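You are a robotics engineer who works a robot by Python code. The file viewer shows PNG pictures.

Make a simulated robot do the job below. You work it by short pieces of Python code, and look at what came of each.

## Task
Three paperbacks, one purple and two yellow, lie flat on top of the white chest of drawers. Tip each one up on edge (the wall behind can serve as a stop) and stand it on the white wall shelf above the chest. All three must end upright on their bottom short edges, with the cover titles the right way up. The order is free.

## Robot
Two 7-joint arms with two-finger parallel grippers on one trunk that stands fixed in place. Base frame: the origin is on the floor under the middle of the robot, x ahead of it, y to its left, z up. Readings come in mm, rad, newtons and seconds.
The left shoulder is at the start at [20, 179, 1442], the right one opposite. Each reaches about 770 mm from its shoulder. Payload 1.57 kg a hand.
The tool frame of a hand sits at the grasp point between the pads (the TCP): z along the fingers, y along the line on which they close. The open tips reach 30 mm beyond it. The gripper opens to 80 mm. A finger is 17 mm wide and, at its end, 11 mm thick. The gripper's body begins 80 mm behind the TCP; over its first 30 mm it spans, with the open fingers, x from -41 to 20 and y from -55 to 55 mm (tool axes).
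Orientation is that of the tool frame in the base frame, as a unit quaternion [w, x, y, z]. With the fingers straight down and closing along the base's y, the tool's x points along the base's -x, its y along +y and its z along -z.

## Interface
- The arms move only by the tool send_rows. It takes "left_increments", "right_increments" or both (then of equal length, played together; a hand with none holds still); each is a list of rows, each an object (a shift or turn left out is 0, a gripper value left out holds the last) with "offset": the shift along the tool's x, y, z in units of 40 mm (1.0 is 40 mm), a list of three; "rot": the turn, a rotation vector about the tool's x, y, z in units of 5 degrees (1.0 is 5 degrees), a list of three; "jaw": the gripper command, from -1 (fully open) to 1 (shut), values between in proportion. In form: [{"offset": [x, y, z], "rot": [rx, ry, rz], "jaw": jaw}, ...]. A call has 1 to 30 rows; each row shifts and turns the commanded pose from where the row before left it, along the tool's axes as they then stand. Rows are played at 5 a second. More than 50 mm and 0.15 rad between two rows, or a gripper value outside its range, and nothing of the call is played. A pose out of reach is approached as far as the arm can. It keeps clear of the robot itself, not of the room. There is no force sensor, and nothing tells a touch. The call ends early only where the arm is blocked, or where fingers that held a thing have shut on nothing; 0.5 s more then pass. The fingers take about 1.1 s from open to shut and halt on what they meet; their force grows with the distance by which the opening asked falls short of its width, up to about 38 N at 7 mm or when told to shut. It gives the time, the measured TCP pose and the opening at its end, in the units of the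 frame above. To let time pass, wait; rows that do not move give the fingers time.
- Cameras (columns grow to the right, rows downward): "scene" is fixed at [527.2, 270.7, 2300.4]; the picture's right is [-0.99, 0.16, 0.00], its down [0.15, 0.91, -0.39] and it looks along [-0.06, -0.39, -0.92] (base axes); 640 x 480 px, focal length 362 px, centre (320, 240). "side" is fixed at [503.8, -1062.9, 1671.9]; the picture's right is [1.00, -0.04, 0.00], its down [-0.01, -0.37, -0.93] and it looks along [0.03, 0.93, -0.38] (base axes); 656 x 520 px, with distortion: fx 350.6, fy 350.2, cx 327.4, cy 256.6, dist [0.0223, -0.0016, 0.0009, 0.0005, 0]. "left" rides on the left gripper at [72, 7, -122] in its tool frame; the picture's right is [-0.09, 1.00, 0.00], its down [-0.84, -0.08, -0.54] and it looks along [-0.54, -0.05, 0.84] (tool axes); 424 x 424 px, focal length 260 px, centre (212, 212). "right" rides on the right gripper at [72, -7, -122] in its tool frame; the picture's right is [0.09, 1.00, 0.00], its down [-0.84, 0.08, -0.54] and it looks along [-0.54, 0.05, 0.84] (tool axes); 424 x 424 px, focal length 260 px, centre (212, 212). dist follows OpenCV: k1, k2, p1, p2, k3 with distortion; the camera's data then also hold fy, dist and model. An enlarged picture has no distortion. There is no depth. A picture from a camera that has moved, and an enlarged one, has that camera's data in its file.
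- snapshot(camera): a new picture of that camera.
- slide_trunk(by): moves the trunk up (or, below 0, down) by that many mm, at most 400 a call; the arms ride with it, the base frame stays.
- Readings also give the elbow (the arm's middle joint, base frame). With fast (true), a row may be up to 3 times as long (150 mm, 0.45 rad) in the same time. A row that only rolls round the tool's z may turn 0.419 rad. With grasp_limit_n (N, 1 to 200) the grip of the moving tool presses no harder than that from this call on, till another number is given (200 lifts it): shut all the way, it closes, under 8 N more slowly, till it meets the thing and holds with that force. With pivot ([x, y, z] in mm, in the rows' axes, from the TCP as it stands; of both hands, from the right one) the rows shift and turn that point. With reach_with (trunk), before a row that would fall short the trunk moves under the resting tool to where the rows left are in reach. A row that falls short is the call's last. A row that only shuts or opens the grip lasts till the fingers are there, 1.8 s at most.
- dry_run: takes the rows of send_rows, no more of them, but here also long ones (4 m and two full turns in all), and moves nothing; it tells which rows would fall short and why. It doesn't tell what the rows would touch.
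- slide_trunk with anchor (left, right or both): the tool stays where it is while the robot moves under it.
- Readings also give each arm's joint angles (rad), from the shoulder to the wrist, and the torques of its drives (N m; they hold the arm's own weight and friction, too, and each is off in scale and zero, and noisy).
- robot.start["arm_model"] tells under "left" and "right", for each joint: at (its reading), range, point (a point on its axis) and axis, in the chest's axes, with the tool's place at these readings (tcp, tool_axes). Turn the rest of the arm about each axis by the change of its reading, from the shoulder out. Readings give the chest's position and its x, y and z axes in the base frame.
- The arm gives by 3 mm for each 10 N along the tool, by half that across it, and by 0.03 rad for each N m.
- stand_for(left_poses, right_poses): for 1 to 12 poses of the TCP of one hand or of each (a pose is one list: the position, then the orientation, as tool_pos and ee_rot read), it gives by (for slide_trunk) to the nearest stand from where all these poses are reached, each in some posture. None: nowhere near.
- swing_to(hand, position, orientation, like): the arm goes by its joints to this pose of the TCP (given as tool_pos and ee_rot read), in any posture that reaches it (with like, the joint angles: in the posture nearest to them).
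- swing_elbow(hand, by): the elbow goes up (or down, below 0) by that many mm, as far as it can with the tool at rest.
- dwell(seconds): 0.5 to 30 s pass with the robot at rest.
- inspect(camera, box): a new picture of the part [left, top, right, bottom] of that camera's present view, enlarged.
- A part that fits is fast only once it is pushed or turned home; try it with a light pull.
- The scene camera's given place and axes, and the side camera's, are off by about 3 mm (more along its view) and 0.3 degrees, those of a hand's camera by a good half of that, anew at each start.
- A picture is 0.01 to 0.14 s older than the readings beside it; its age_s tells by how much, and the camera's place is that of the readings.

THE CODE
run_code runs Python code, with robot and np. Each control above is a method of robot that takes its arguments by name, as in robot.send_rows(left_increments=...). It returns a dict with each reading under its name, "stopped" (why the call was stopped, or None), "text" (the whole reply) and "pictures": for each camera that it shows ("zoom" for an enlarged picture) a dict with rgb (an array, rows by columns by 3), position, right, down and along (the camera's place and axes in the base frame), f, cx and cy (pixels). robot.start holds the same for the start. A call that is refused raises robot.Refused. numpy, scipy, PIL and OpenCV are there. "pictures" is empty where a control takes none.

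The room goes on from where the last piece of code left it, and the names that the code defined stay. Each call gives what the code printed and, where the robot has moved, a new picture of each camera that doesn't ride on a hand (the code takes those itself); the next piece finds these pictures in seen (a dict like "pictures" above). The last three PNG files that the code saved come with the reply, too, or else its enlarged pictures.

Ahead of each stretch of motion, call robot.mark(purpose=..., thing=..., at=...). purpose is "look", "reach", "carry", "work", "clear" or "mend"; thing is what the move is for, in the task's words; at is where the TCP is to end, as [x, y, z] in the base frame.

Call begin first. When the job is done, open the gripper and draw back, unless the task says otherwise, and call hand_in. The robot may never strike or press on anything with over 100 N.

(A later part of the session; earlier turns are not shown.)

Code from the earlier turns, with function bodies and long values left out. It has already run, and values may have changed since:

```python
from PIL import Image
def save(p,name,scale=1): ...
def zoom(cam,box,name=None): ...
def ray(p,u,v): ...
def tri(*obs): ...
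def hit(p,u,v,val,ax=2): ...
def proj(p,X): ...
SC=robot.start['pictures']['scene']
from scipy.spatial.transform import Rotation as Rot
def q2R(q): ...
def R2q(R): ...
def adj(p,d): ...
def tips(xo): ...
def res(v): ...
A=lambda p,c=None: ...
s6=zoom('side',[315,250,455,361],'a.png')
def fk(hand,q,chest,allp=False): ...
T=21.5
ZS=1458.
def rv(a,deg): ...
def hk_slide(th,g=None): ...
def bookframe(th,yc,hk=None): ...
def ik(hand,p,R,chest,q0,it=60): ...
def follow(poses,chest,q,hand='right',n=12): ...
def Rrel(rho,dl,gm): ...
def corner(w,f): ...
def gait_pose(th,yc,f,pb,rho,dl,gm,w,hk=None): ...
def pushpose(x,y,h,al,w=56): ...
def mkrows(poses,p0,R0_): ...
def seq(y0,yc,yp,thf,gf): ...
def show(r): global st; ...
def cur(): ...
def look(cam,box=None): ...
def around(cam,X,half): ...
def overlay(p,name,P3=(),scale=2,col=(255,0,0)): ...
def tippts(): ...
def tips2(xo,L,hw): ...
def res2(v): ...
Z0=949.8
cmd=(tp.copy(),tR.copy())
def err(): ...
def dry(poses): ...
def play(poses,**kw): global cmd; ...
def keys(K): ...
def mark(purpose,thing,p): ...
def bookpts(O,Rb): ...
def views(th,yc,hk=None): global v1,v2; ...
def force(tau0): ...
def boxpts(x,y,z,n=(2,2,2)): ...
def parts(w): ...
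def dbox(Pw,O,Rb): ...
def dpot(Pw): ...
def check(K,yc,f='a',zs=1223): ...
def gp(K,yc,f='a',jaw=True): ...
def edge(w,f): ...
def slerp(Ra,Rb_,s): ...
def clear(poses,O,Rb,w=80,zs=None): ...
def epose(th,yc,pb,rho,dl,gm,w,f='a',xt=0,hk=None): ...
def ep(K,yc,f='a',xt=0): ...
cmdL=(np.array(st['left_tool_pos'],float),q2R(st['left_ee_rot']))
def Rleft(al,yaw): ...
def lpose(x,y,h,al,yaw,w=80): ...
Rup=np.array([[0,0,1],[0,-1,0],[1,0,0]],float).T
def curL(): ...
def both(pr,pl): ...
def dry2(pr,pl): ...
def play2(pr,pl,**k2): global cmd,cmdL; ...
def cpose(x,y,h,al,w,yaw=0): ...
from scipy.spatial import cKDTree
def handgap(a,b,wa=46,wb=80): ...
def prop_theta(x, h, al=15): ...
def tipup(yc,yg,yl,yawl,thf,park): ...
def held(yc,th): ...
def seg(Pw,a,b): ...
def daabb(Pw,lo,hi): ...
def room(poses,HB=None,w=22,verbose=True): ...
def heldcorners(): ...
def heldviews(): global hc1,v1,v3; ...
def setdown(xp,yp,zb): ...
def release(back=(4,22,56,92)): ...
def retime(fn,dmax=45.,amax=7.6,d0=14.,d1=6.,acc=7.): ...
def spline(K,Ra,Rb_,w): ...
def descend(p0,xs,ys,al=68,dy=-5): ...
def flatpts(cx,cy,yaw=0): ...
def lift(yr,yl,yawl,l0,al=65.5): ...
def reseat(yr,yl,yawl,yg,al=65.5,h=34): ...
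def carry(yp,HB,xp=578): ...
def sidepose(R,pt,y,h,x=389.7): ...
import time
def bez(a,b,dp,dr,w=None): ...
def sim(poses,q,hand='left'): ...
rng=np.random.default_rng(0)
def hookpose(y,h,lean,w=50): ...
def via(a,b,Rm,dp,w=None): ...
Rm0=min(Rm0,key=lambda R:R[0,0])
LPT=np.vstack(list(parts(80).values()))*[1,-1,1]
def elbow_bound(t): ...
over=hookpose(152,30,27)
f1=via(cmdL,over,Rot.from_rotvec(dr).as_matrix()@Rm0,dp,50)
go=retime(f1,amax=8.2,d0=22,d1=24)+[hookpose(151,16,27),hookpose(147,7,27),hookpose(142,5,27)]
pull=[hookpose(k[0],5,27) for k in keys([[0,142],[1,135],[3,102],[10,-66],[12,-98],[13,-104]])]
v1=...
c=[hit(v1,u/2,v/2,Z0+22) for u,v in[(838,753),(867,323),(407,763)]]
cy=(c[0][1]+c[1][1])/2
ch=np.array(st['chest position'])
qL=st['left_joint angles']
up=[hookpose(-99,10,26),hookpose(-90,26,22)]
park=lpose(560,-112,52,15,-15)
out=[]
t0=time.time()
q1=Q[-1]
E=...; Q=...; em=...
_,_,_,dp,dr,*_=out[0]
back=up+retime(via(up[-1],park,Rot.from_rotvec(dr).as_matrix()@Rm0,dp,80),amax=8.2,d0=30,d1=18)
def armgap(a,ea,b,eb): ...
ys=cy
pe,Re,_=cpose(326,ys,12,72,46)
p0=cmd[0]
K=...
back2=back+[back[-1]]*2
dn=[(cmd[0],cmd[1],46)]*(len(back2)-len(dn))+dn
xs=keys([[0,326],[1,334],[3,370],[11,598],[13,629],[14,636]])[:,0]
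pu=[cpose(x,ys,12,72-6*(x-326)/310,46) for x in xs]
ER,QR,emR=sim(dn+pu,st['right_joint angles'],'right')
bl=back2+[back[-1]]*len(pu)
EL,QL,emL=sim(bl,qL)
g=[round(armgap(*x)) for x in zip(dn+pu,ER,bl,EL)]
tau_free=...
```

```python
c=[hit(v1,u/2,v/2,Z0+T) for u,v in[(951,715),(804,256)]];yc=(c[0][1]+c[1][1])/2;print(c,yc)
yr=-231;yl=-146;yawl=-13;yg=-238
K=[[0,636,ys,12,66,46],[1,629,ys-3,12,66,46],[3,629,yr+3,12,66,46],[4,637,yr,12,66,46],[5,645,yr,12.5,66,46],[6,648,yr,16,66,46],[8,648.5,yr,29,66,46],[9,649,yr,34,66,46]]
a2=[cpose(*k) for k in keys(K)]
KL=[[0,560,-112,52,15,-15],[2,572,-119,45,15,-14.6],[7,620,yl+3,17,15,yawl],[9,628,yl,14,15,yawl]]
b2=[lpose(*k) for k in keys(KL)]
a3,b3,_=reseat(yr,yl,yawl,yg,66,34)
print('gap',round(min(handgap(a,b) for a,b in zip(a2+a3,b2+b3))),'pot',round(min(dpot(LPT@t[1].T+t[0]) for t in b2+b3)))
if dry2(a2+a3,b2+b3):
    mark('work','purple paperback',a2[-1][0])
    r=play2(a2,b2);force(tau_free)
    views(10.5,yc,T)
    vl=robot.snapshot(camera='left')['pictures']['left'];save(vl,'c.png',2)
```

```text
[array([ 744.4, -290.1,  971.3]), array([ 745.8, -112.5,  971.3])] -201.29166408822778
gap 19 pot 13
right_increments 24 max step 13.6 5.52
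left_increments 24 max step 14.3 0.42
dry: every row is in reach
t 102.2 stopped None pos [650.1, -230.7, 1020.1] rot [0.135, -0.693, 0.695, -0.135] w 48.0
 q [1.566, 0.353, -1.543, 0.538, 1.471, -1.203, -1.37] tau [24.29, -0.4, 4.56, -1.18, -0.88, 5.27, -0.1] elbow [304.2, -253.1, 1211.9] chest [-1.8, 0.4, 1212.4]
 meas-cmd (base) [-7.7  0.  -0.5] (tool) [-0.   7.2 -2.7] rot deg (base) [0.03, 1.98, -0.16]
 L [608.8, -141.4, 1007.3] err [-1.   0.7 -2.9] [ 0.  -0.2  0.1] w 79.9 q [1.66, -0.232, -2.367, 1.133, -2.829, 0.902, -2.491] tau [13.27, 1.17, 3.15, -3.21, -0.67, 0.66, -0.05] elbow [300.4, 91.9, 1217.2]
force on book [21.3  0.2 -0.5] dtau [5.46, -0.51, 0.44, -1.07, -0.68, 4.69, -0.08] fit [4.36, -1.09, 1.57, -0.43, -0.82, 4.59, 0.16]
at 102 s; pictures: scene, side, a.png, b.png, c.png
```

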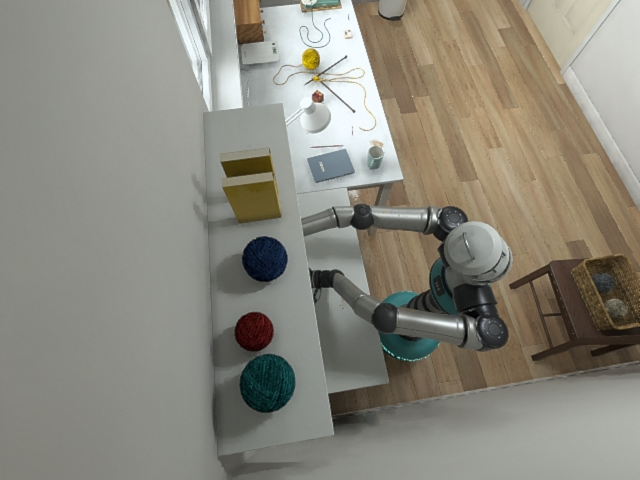

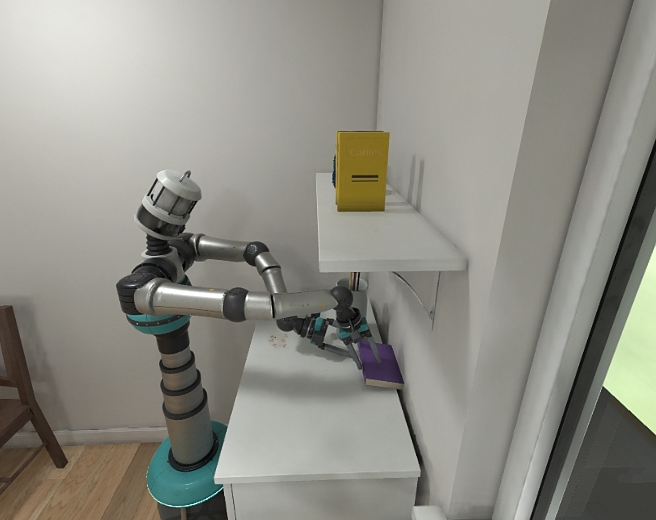

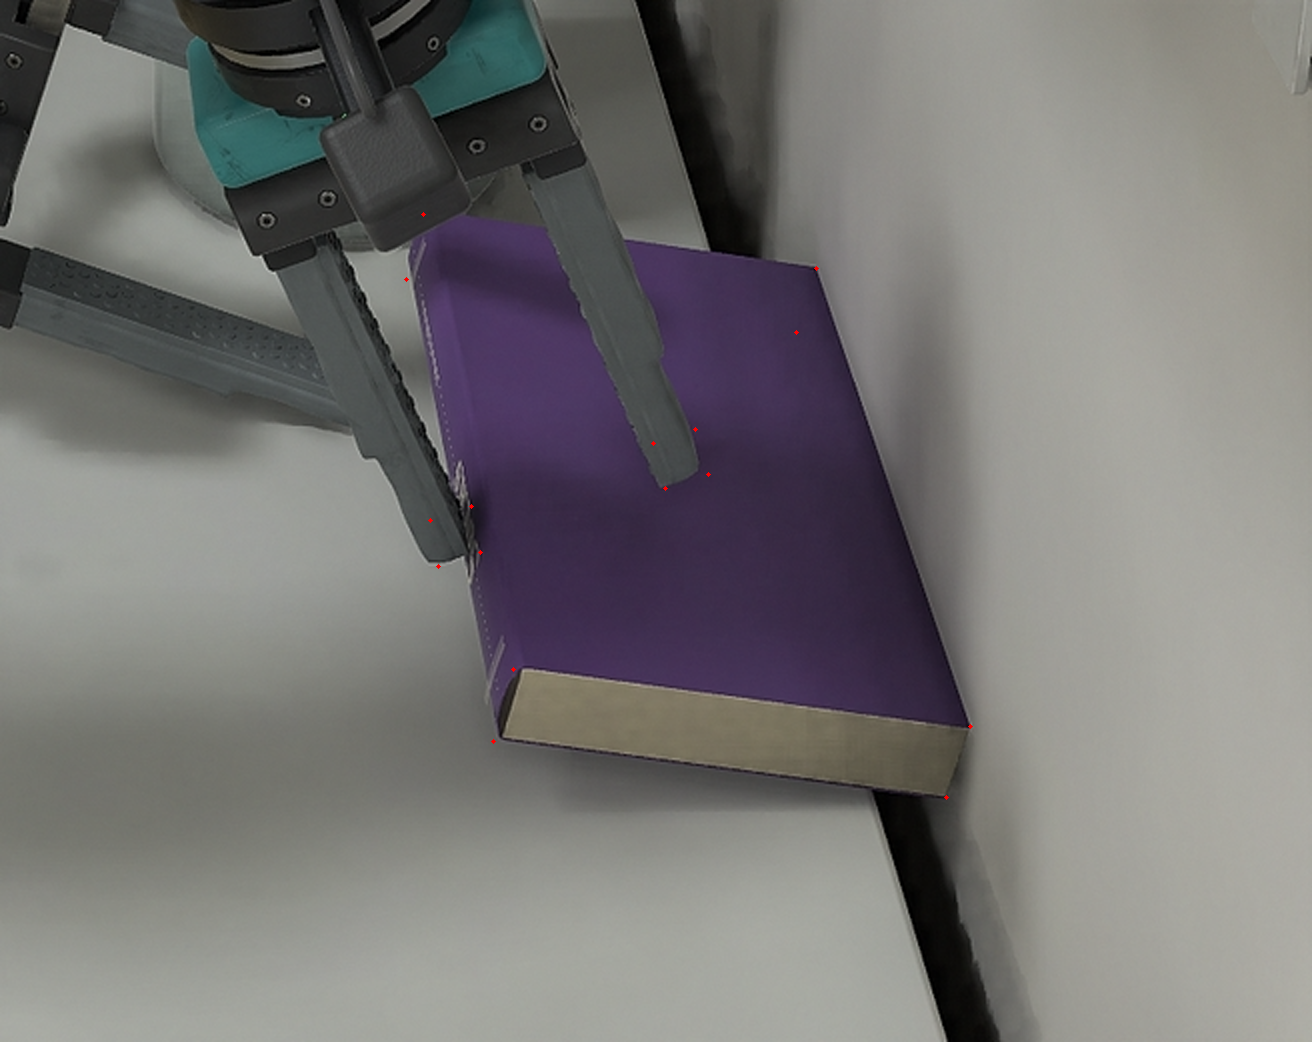

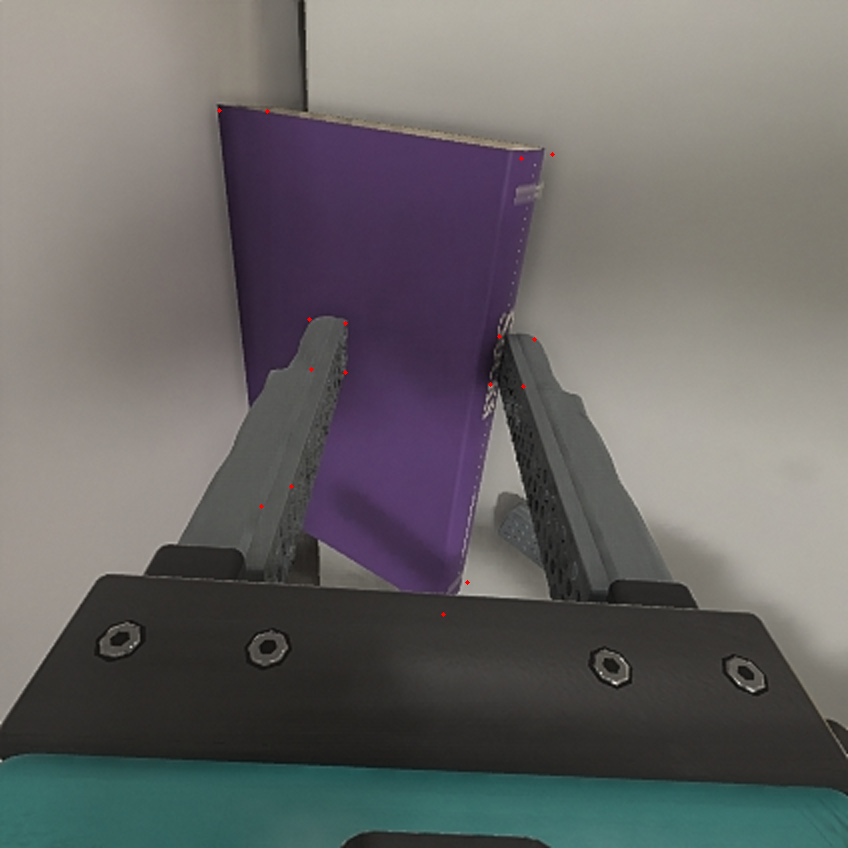

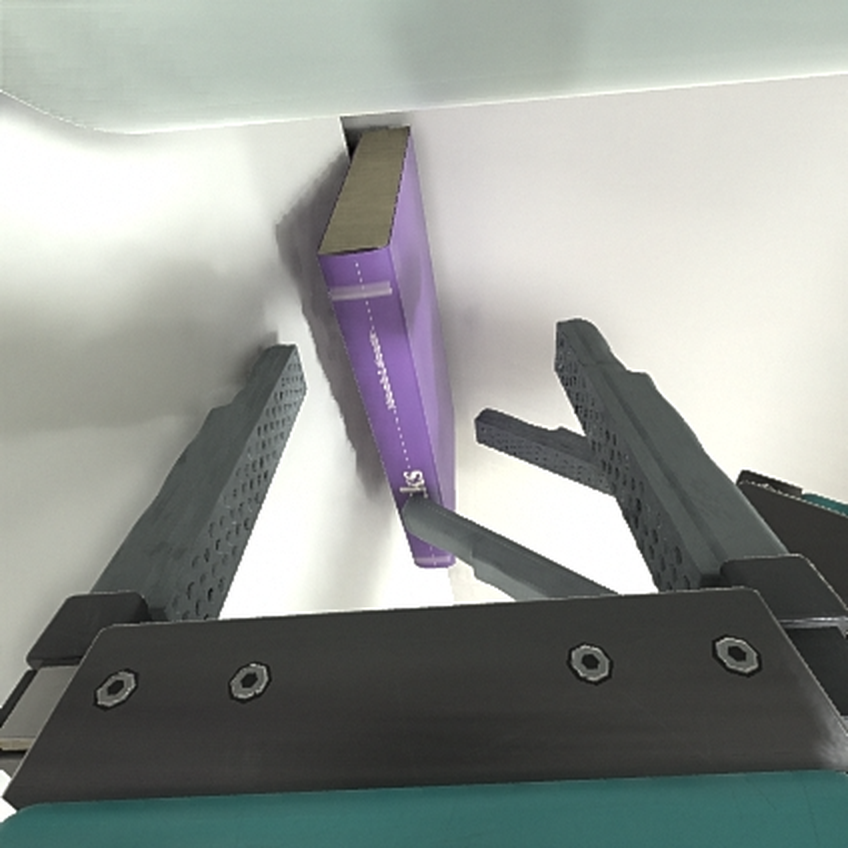

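```python
mark('work','purple paperback',a3[-1][0])
r=play2(a3,b3)
views(25,yc)
```

```text
t 106.4 stopped None pos [662.4, -239.0, 997.4] rot [-0.298, 0.641, -0.64, 0.3] w 45.6
 q [1.477, 0.702, -1.689, 1.22, 0.913, -0.686, -0.684] tau [17.48, 0.42, 6.13, -0.56, -0.3, 0.52, -0.08] elbow [259.5, -346.0, 1187.3] chest [0.3, 0.1, 1211.1]
 meas-cmd (base) [-1.4 -1.3 -2.3] (tool) [1.3 2.7 0.4] rot deg (base) [-0.18, -0.05, 0.0]
 L [643.1, -146.8, 1027.5] err [ 0.3  1.8 -1.7] [0.1 0.1 0.4] w 79.9 q [1.618, -0.248, -2.29, 0.927, -2.784, 0.768, -2.648] tau [15.25, 0.88, 3.38, -3.4, -0.85, 0.85, -0.07] elbow [297.4, 88.5, 1207.3]
at 106 s; pictures: scene, side, a.png, b.png
```

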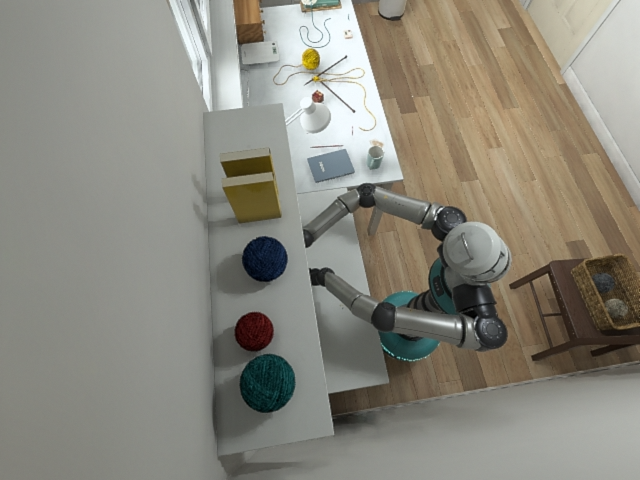

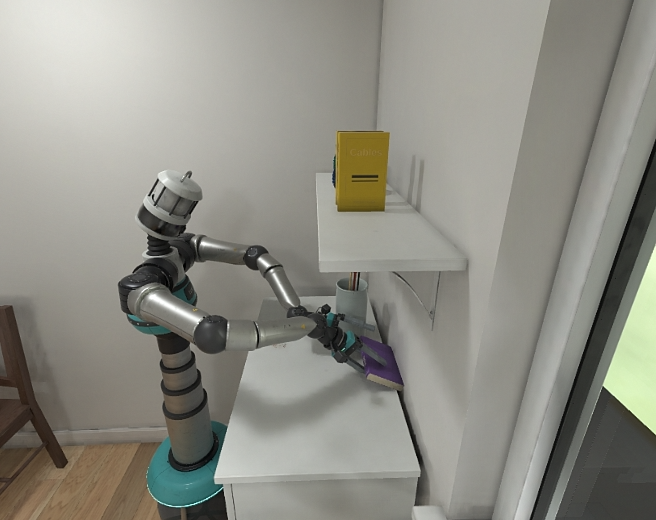

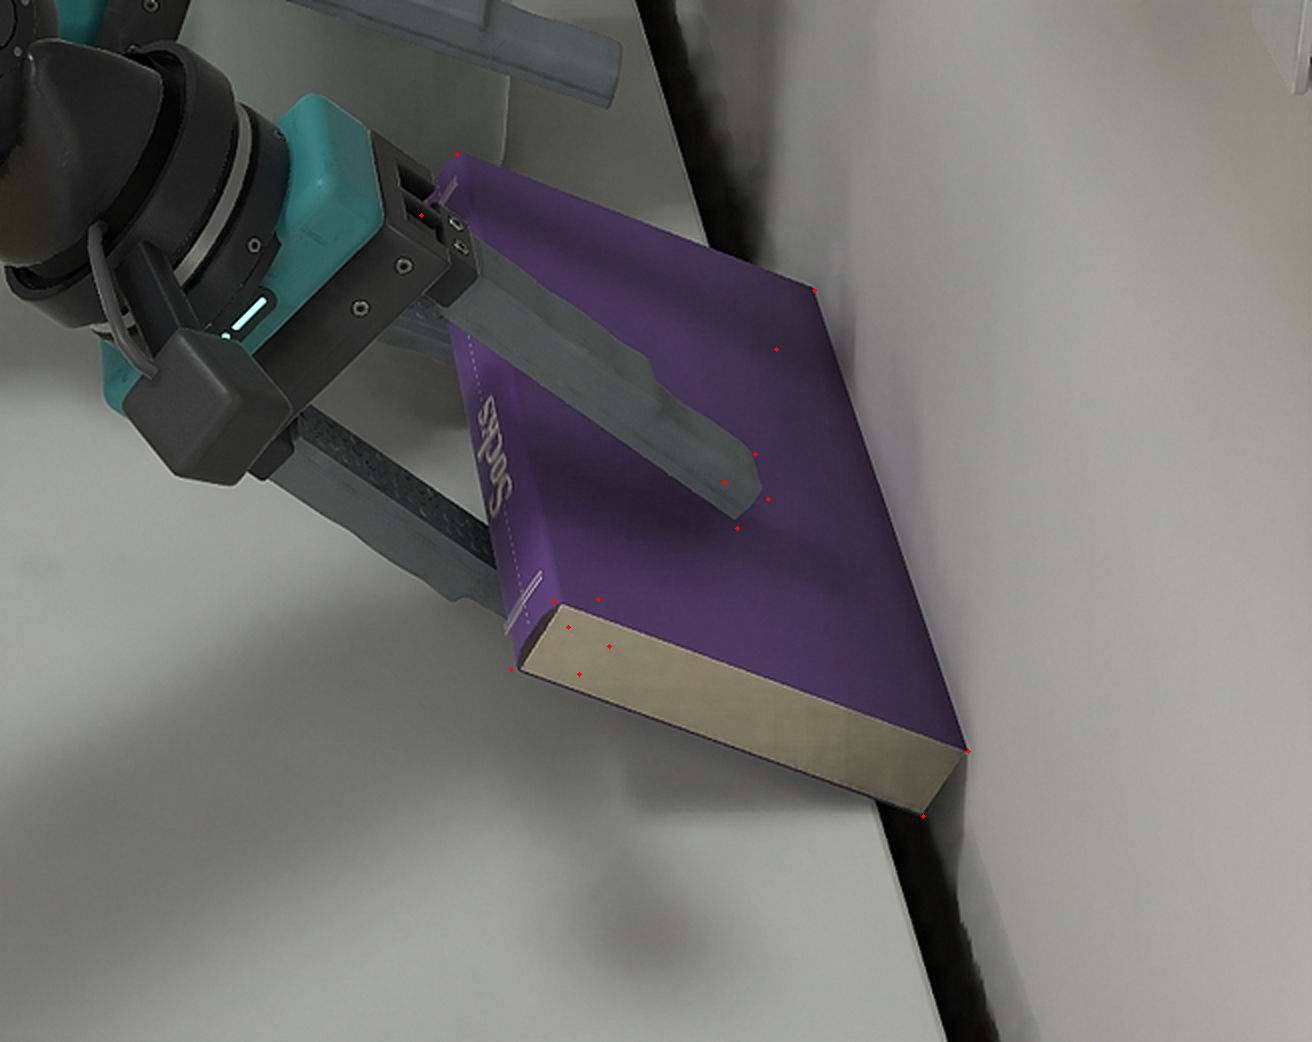

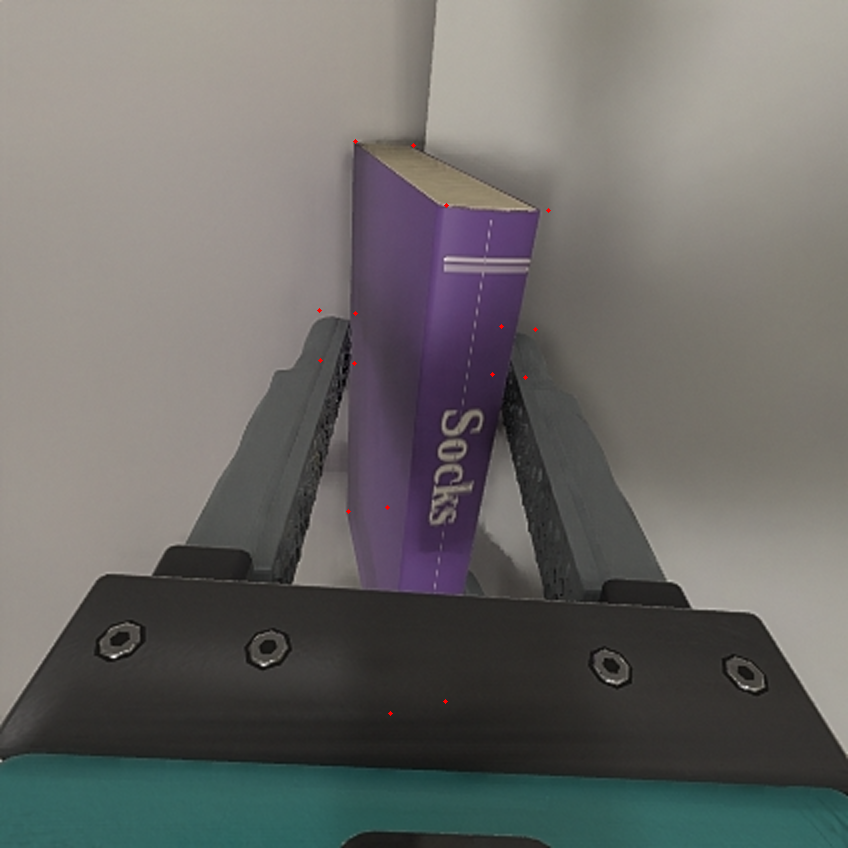

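```python
posesR,posesL=tipup(yc,yg,yl,yawl,55,(545,-114,60))
print('pot',min(dpot(LPT@R.T+p) for p,R in posesL),'hand gap',min(handgap(a,b) for a,b in zip(posesR,posesL)))
if dry2(posesR,posesL):
    mark('work','purple paperback',posesR[-1][0])
    r=play2(posesR,posesL)
    views(55,yc)
    vl=robot.snapshot(camera='left')['pictures']['left'];save(vl,'c.png',2)
    HB=held(yc,55);print(HB.min(0),HB.max(0));hc0=look('right',[150,55,290,195])
    posesR=carry(-309,HB);room(posesR[1:-3],HB,22,False);room(posesR[-3:],HB,22,False)
    dry2(posesR+setdown(578,-309,ZS-HB[:,0].min())[-1:],None)
```

```text
pot 13.614708677125122 hand gap 23.73129693166133
right_increments 11 max step 7.6 2.87
left_increments 11 max step 28.0 0.0
dry: every row is in reach
t 109.3 stopped None pos [686.6, -238.9, 1028.3] rot [-0.218, 0.674, -0.672, 0.214] w 21.6
 q [1.552, 0.421, -1.6, 0.644, 1.436, -0.932, -1.295] tau [18.45, 0.68, 3.46, -0.44, -0.26, 0.16, -0.14] elbow [299.5, -272.6, 1207.4] chest [0.2, 0.3, 1215.7]
 meas-cmd (base) [-0.8 -1.2  1.1] (tool) [ 1.2  0.  -1.4] rot deg (base) [0.26, -0.59, 0.25]
 L [525.7, -110.0, 1056.8] err [-1.1  0.1  0.6] [0.1 0.  0.2] w 79.9 q [1.861, -0.045, -2.255, 1.73, -2.829, 1.239, -2.47] tau [12.26, 2.48, 4.12, -2.18, -0.69, 0.71, -0.09] elbow [305.2, 146.8, 1278.5]
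[-125.2  -10.7  -19. ] [52.3 10.8 92. ]
min: shelf   22 pot   52 wall   14 left   52 bracket  111 yarn  201 books   35 reach  290
min: shelf    9 pot  287 wall   79 left  388 bracket  108 yarn  186 books   29 reach  525
right_increments 29 max step 44.1 7.74
dry: every row is in reach
at 109 s; pictures: scene, side, a.png, b.png, c.png
```

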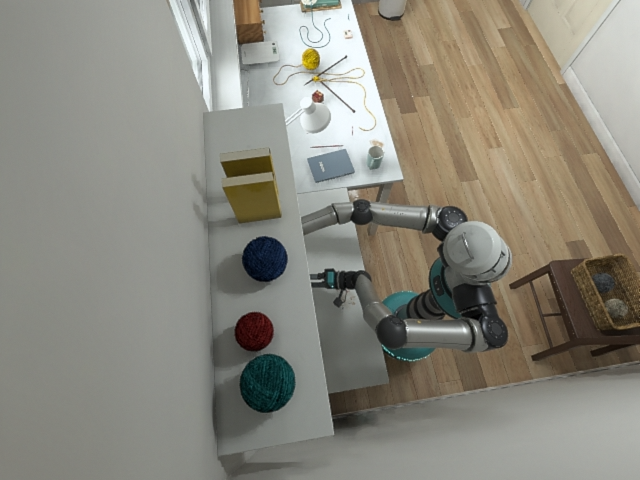

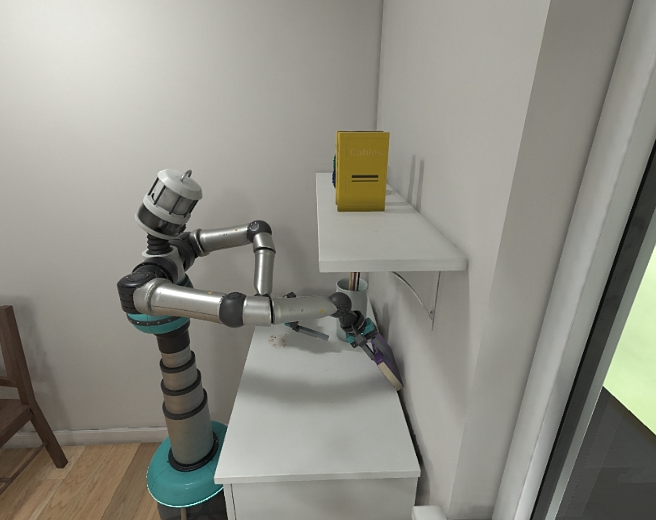

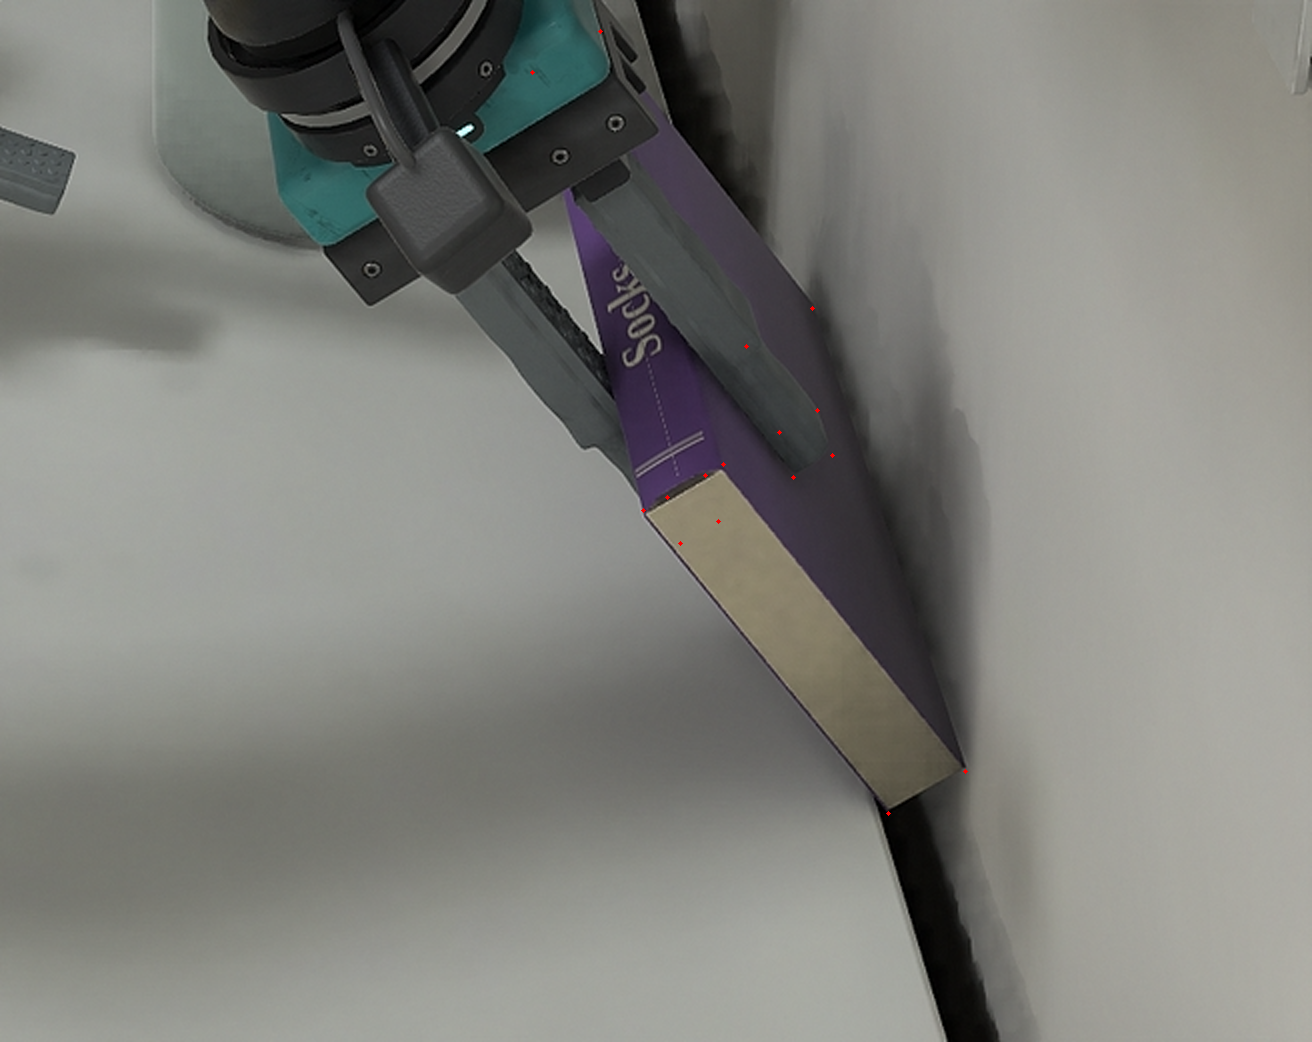

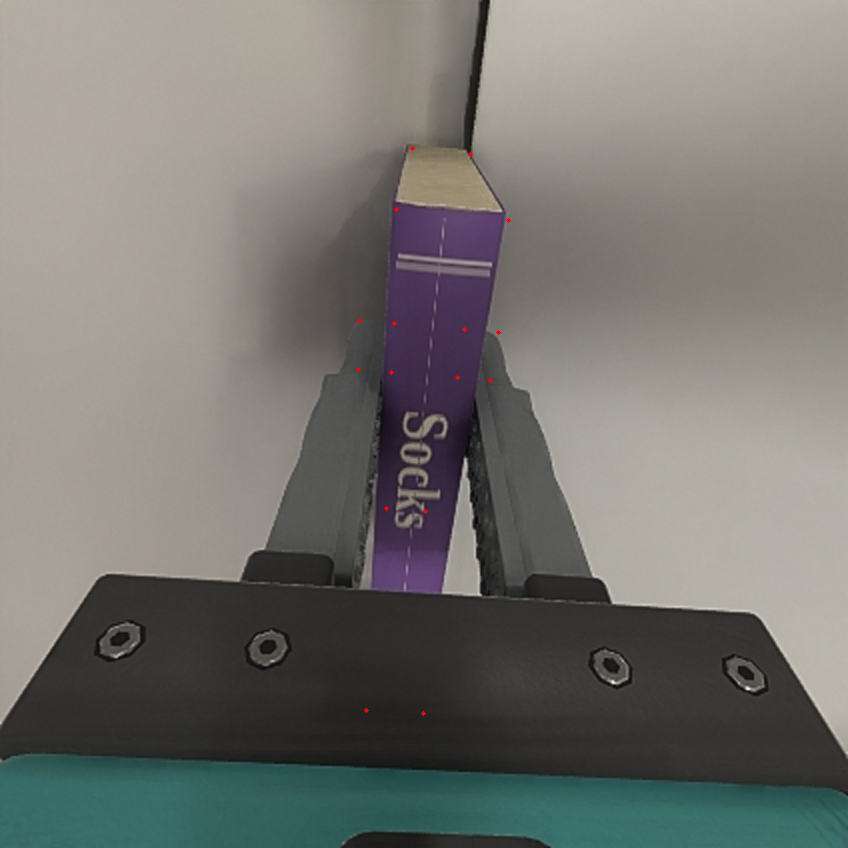

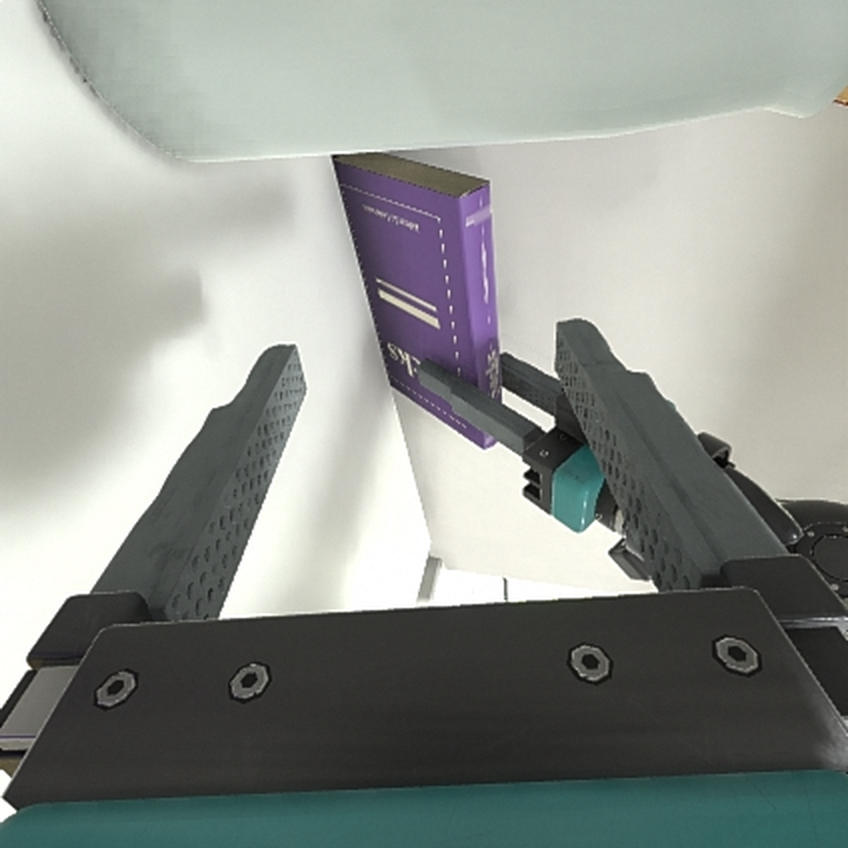

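```python
ch=np.array(st['chest position']);E,Q,em=sim(posesR,st['right_joint angles'],'right');print(em,Q.min(0).round(2).tolist(),Q.max(0).round(2).tolist())
if em<0.01:
    mark('carry','purple paperback',[578,-309,ZS-HB[:,0].min()])
    r=play2(posesR,None);heldviews()
```

```text
8.976755966290243e-05 [1.57, 0.45, -1.67, 0.72, 1.11, -1.51, -2.87] [2.57, 1.38, -1.32, 2.26, 1.42, -0.91, -1.12]
t 115.3 stopped None pos [578.7, -308.8, 1593.2] rot [0.001, 0.709, -0.001, 0.706] w 21.6
 q [2.328, 0.653, -1.395, 0.86, 1.271, -0.913, -2.889] tau [14.95, -3.79, 4.0, 0.26, -0.33, 1.6, -0.03] elbow [198.2, -330.8, 1387.2] chest [-0.7, 0.5, 1213.2]
 meas-cmd (base) [0.7 0.2 1. ] (tool) [ 1.  -0.2  0.7] rot deg (base) [-0.0, 0.24, -0.16]
at 115 s; pictures: scene, side, b.png, a.png, c.png
```

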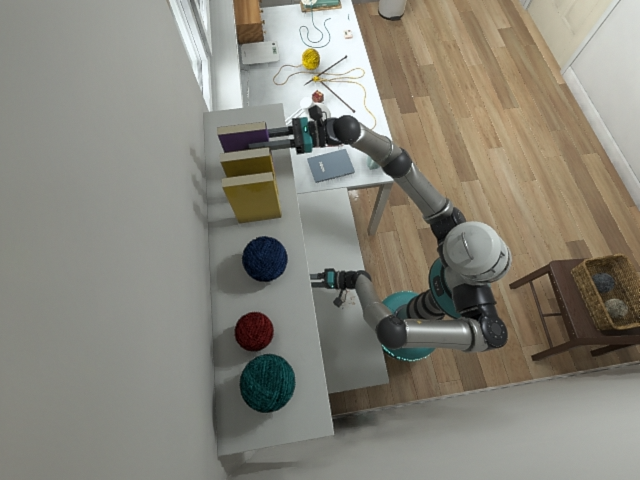

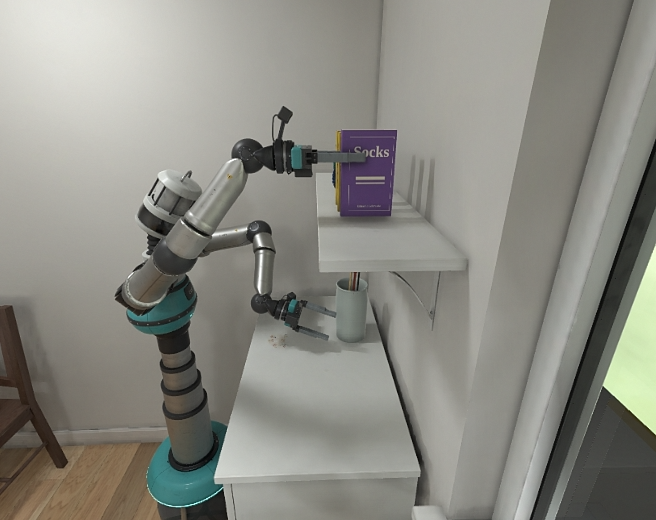

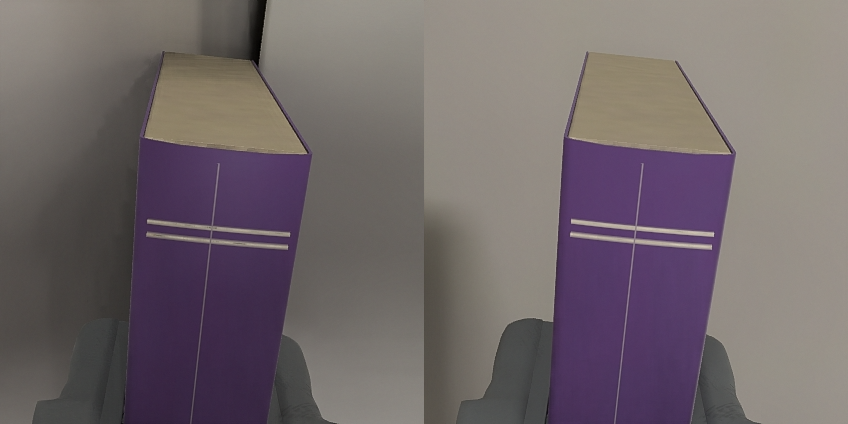

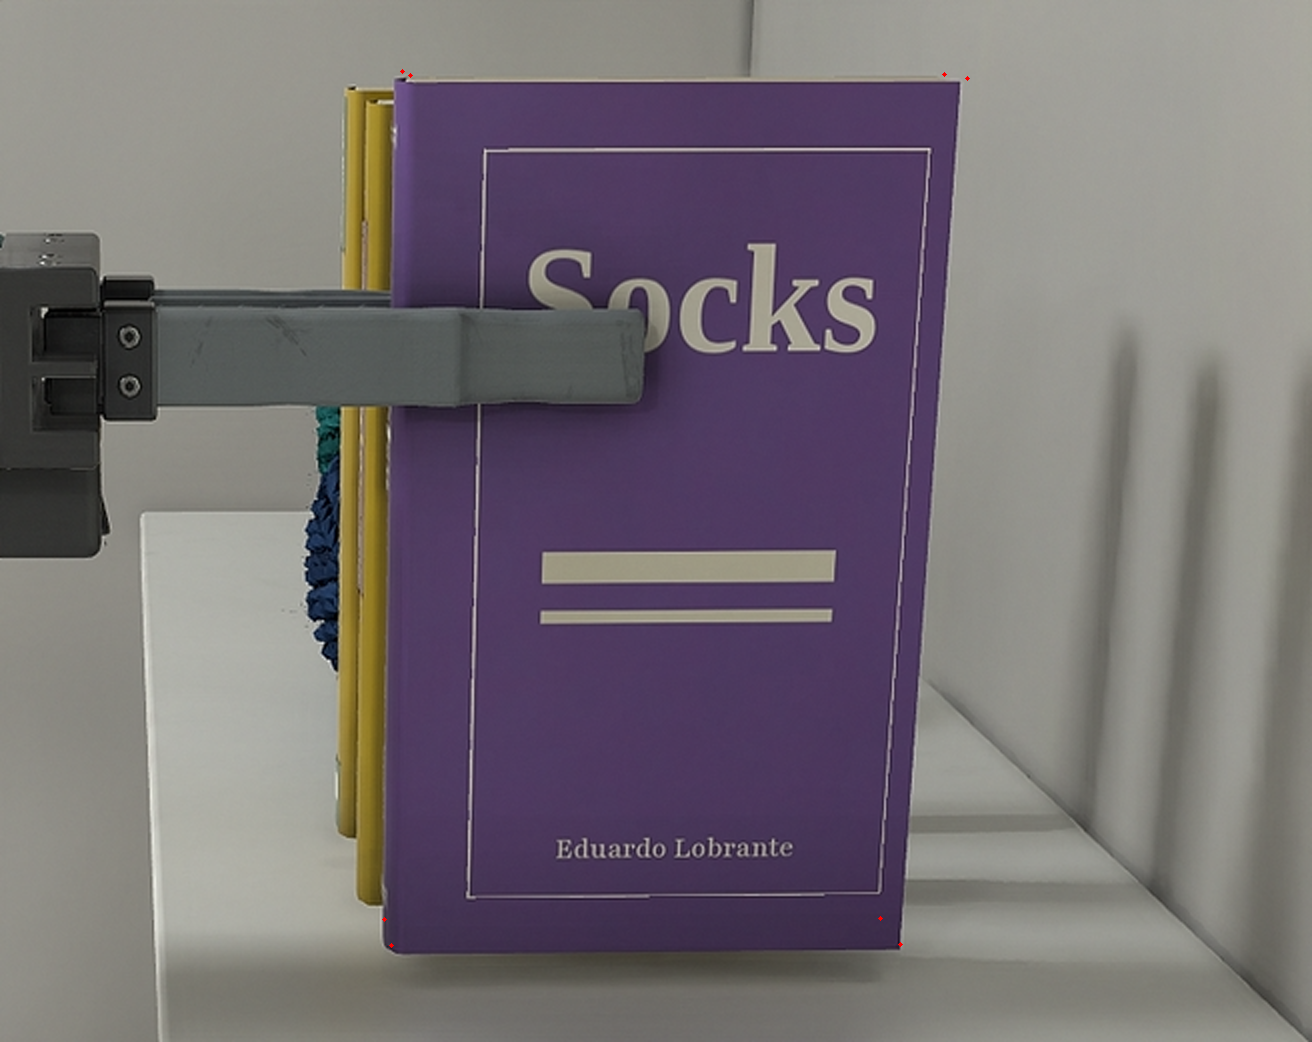

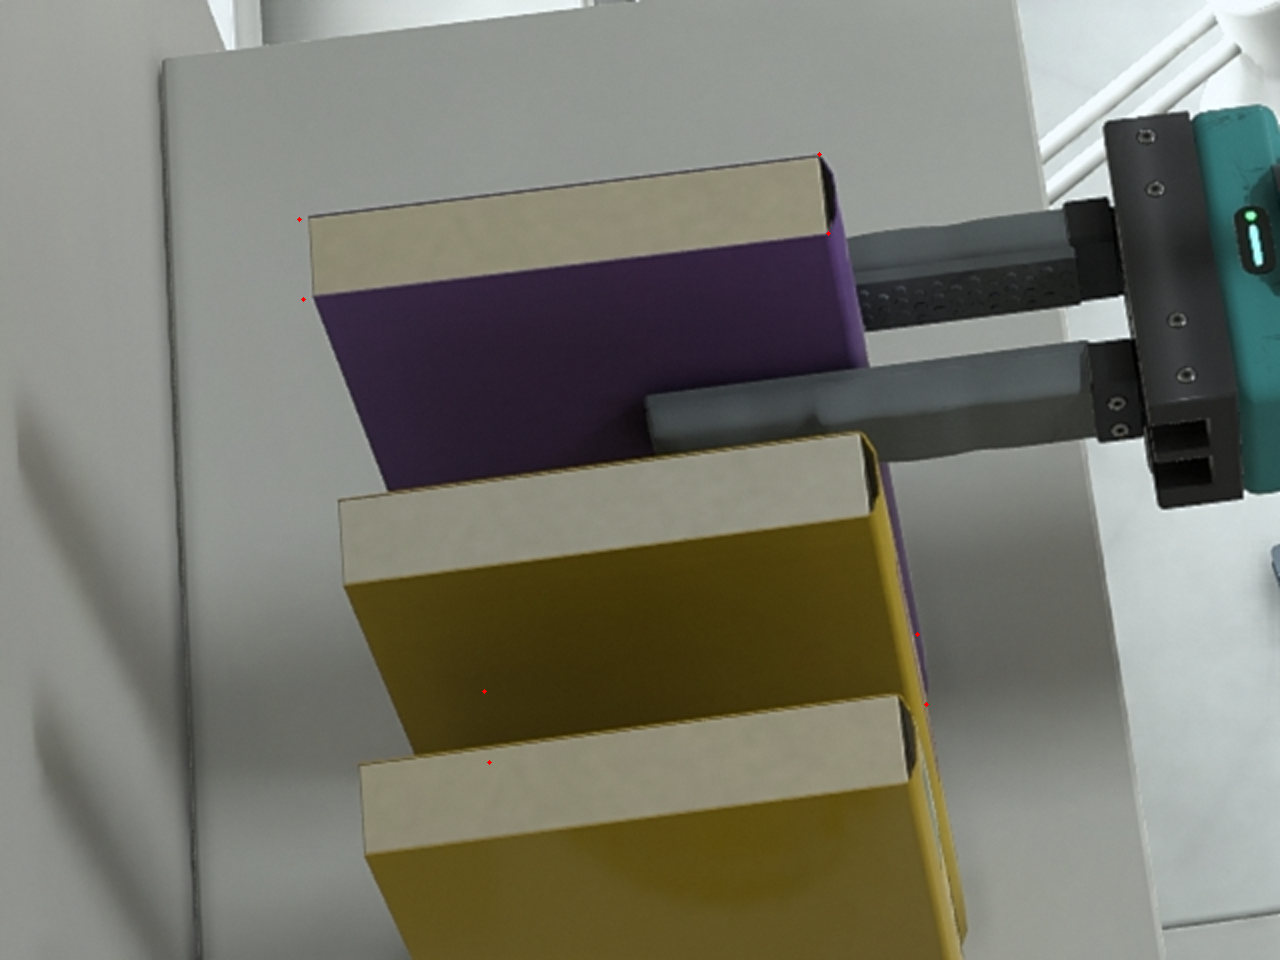

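```python
zb=ZS-HB[:,0].min()+1
r=play2([(np.array([578,-309,zb+d]),Rup) for d in(5,1.5,-.5)],None)
if r['stopped'] is None and r['right_joint torques'][5]<1.1:
    rel=release((4,22,56,96,136,162,170));rel=rel[:-3]+[t[:2]+(80,) for t in rel[-3:]]
    if dry2(rel,None):
        mark('clear','purple paperback',rel[-1][0]);r=play2(rel,None)
v2=look('right');save(v2,'a.png',2)
v1=look('side',[300,105,450,224]);save(v1,'b.png')
Image.fromarray(np.vstack([np.hstack([s6['rgb'],zoom('side',[315,250,455,361])['rgb']])[:,:1280],np.hstack([SC['rgb'],look('scene')['rgb']])]).astype(np.uint8)).save('c.png')
```

```text
t 116.1 stopped None pos [577.1, -309.6, 1584.7] rot [0.001, 0.707, 0.0, 0.708] w 21.6
 q [2.316, 0.691, -1.4, 0.934, 1.246, -0.908, -2.843] tau [12.23, -3.81, 3.62, 0.11, 0.03, 0.34, -0.11] elbow [193.4, -344.6, 1378.6] chest [-1.0, 0.7, 1213.2]
 meas-cmd (base) [-0.9 -0.6  1. ] (tool) [ 1.   0.6 -0.9] rot deg (base) [-0.08, -0.08, -0.08]
right_increments 11 max step 40.0 0.0
dry: every row is in reach
t 119.1 stopped None pos [407.6, -307.9, 1586.2] rot [0.002, 0.707, -0.002, 0.707] w 80.2
 q [2.527, 1.049, -1.333, 1.59, 1.257, -1.279, -2.592] tau [7.62, -6.35, 3.44, -2.34, -0.3, 0.82, -0.1] elbow [111.6, -418.9, 1355.6] chest [-0.8, 0.6, 1212.7]
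 meas-cmd (base) [-0.4  1.1  1.5] (tool) [ 1.5 -1.1 -0.4] rot deg (base) [0.0, 0.0, -0.32]
at 119 s; pictures: scene, side, a.png, b.png, c.png
```

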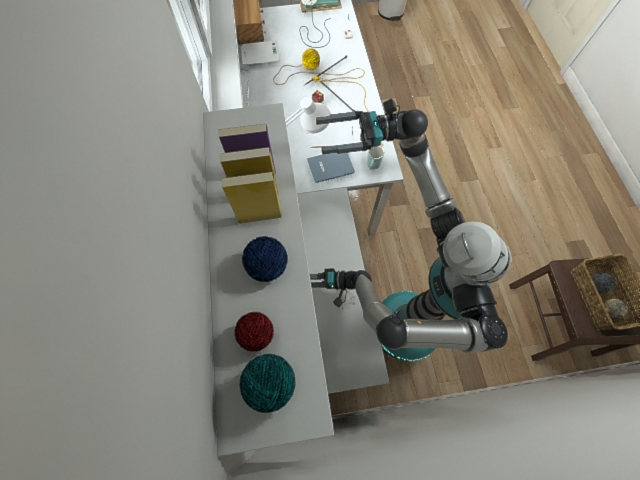

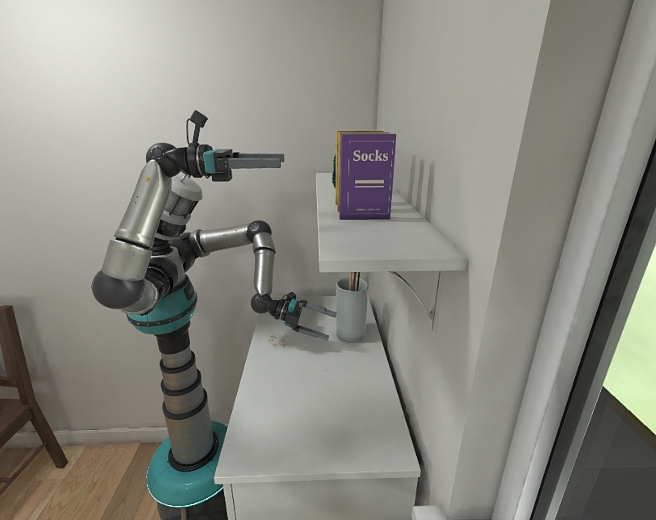

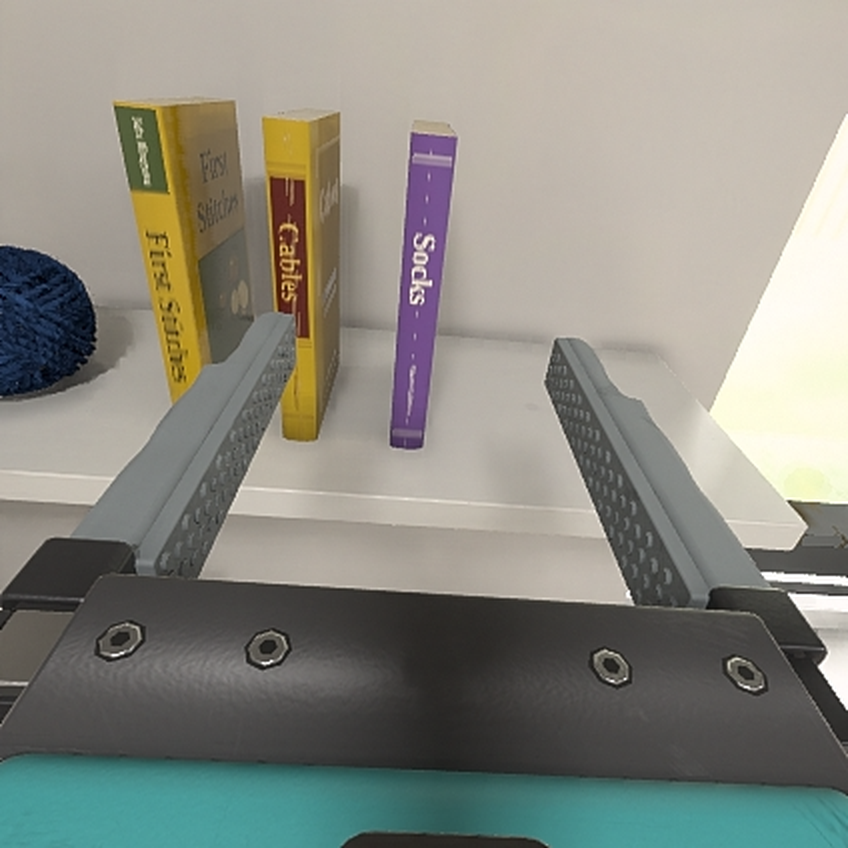

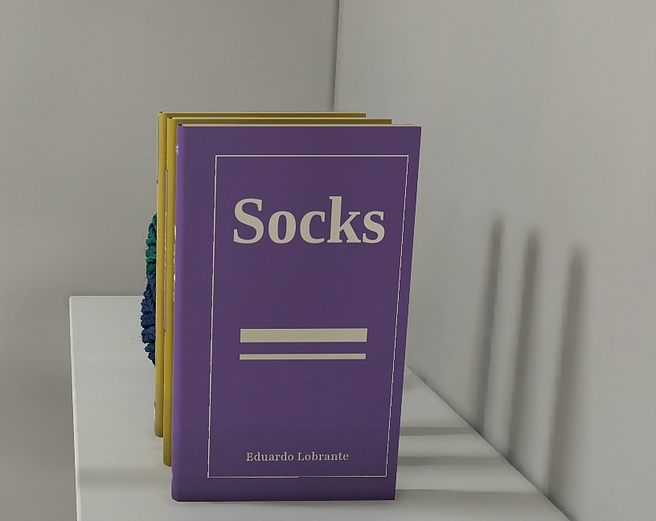

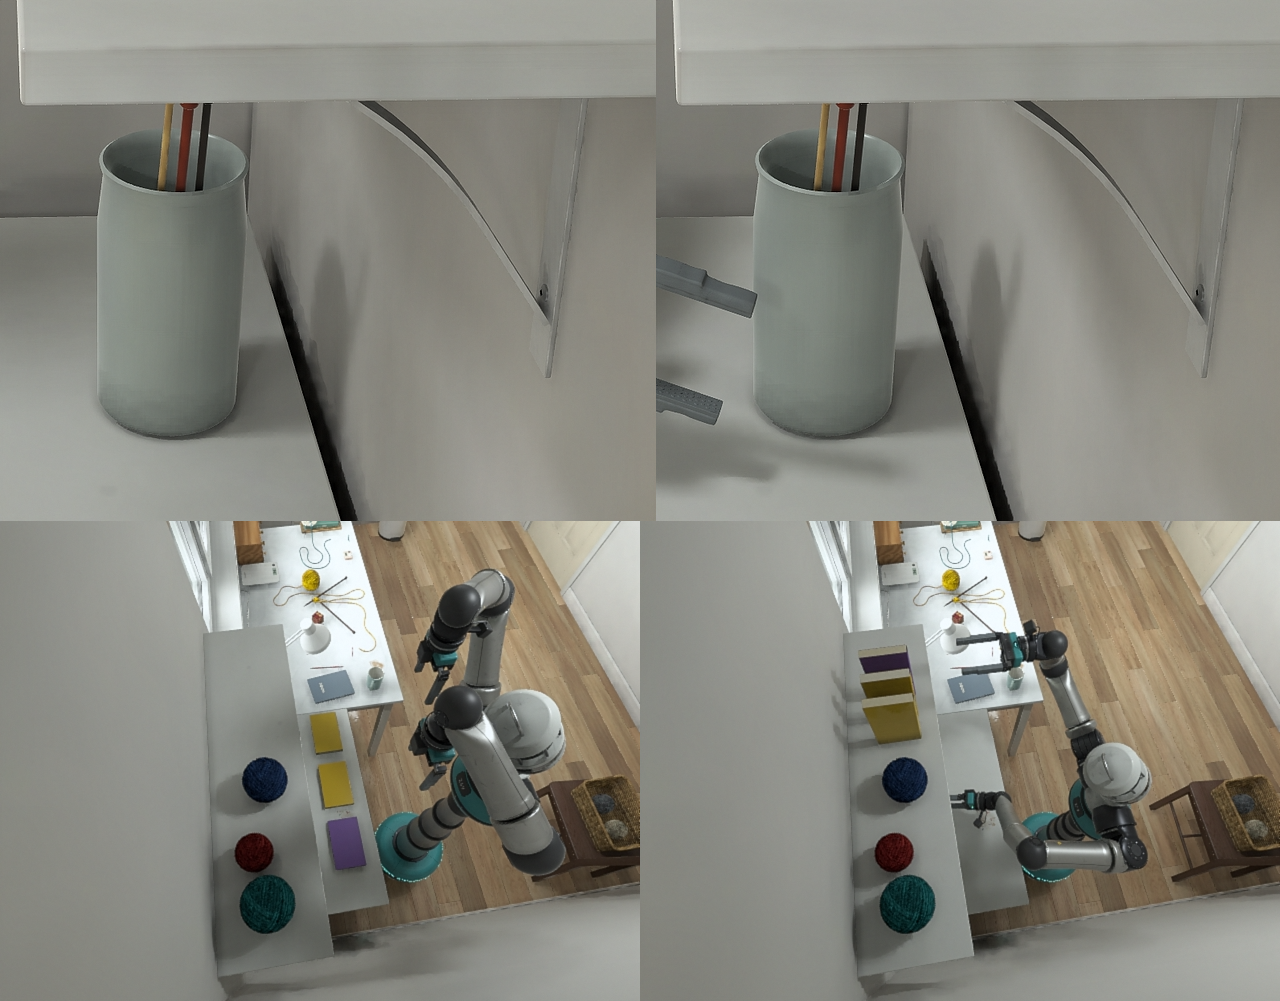

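Request:
hand_in()

```text
Handed in.
```

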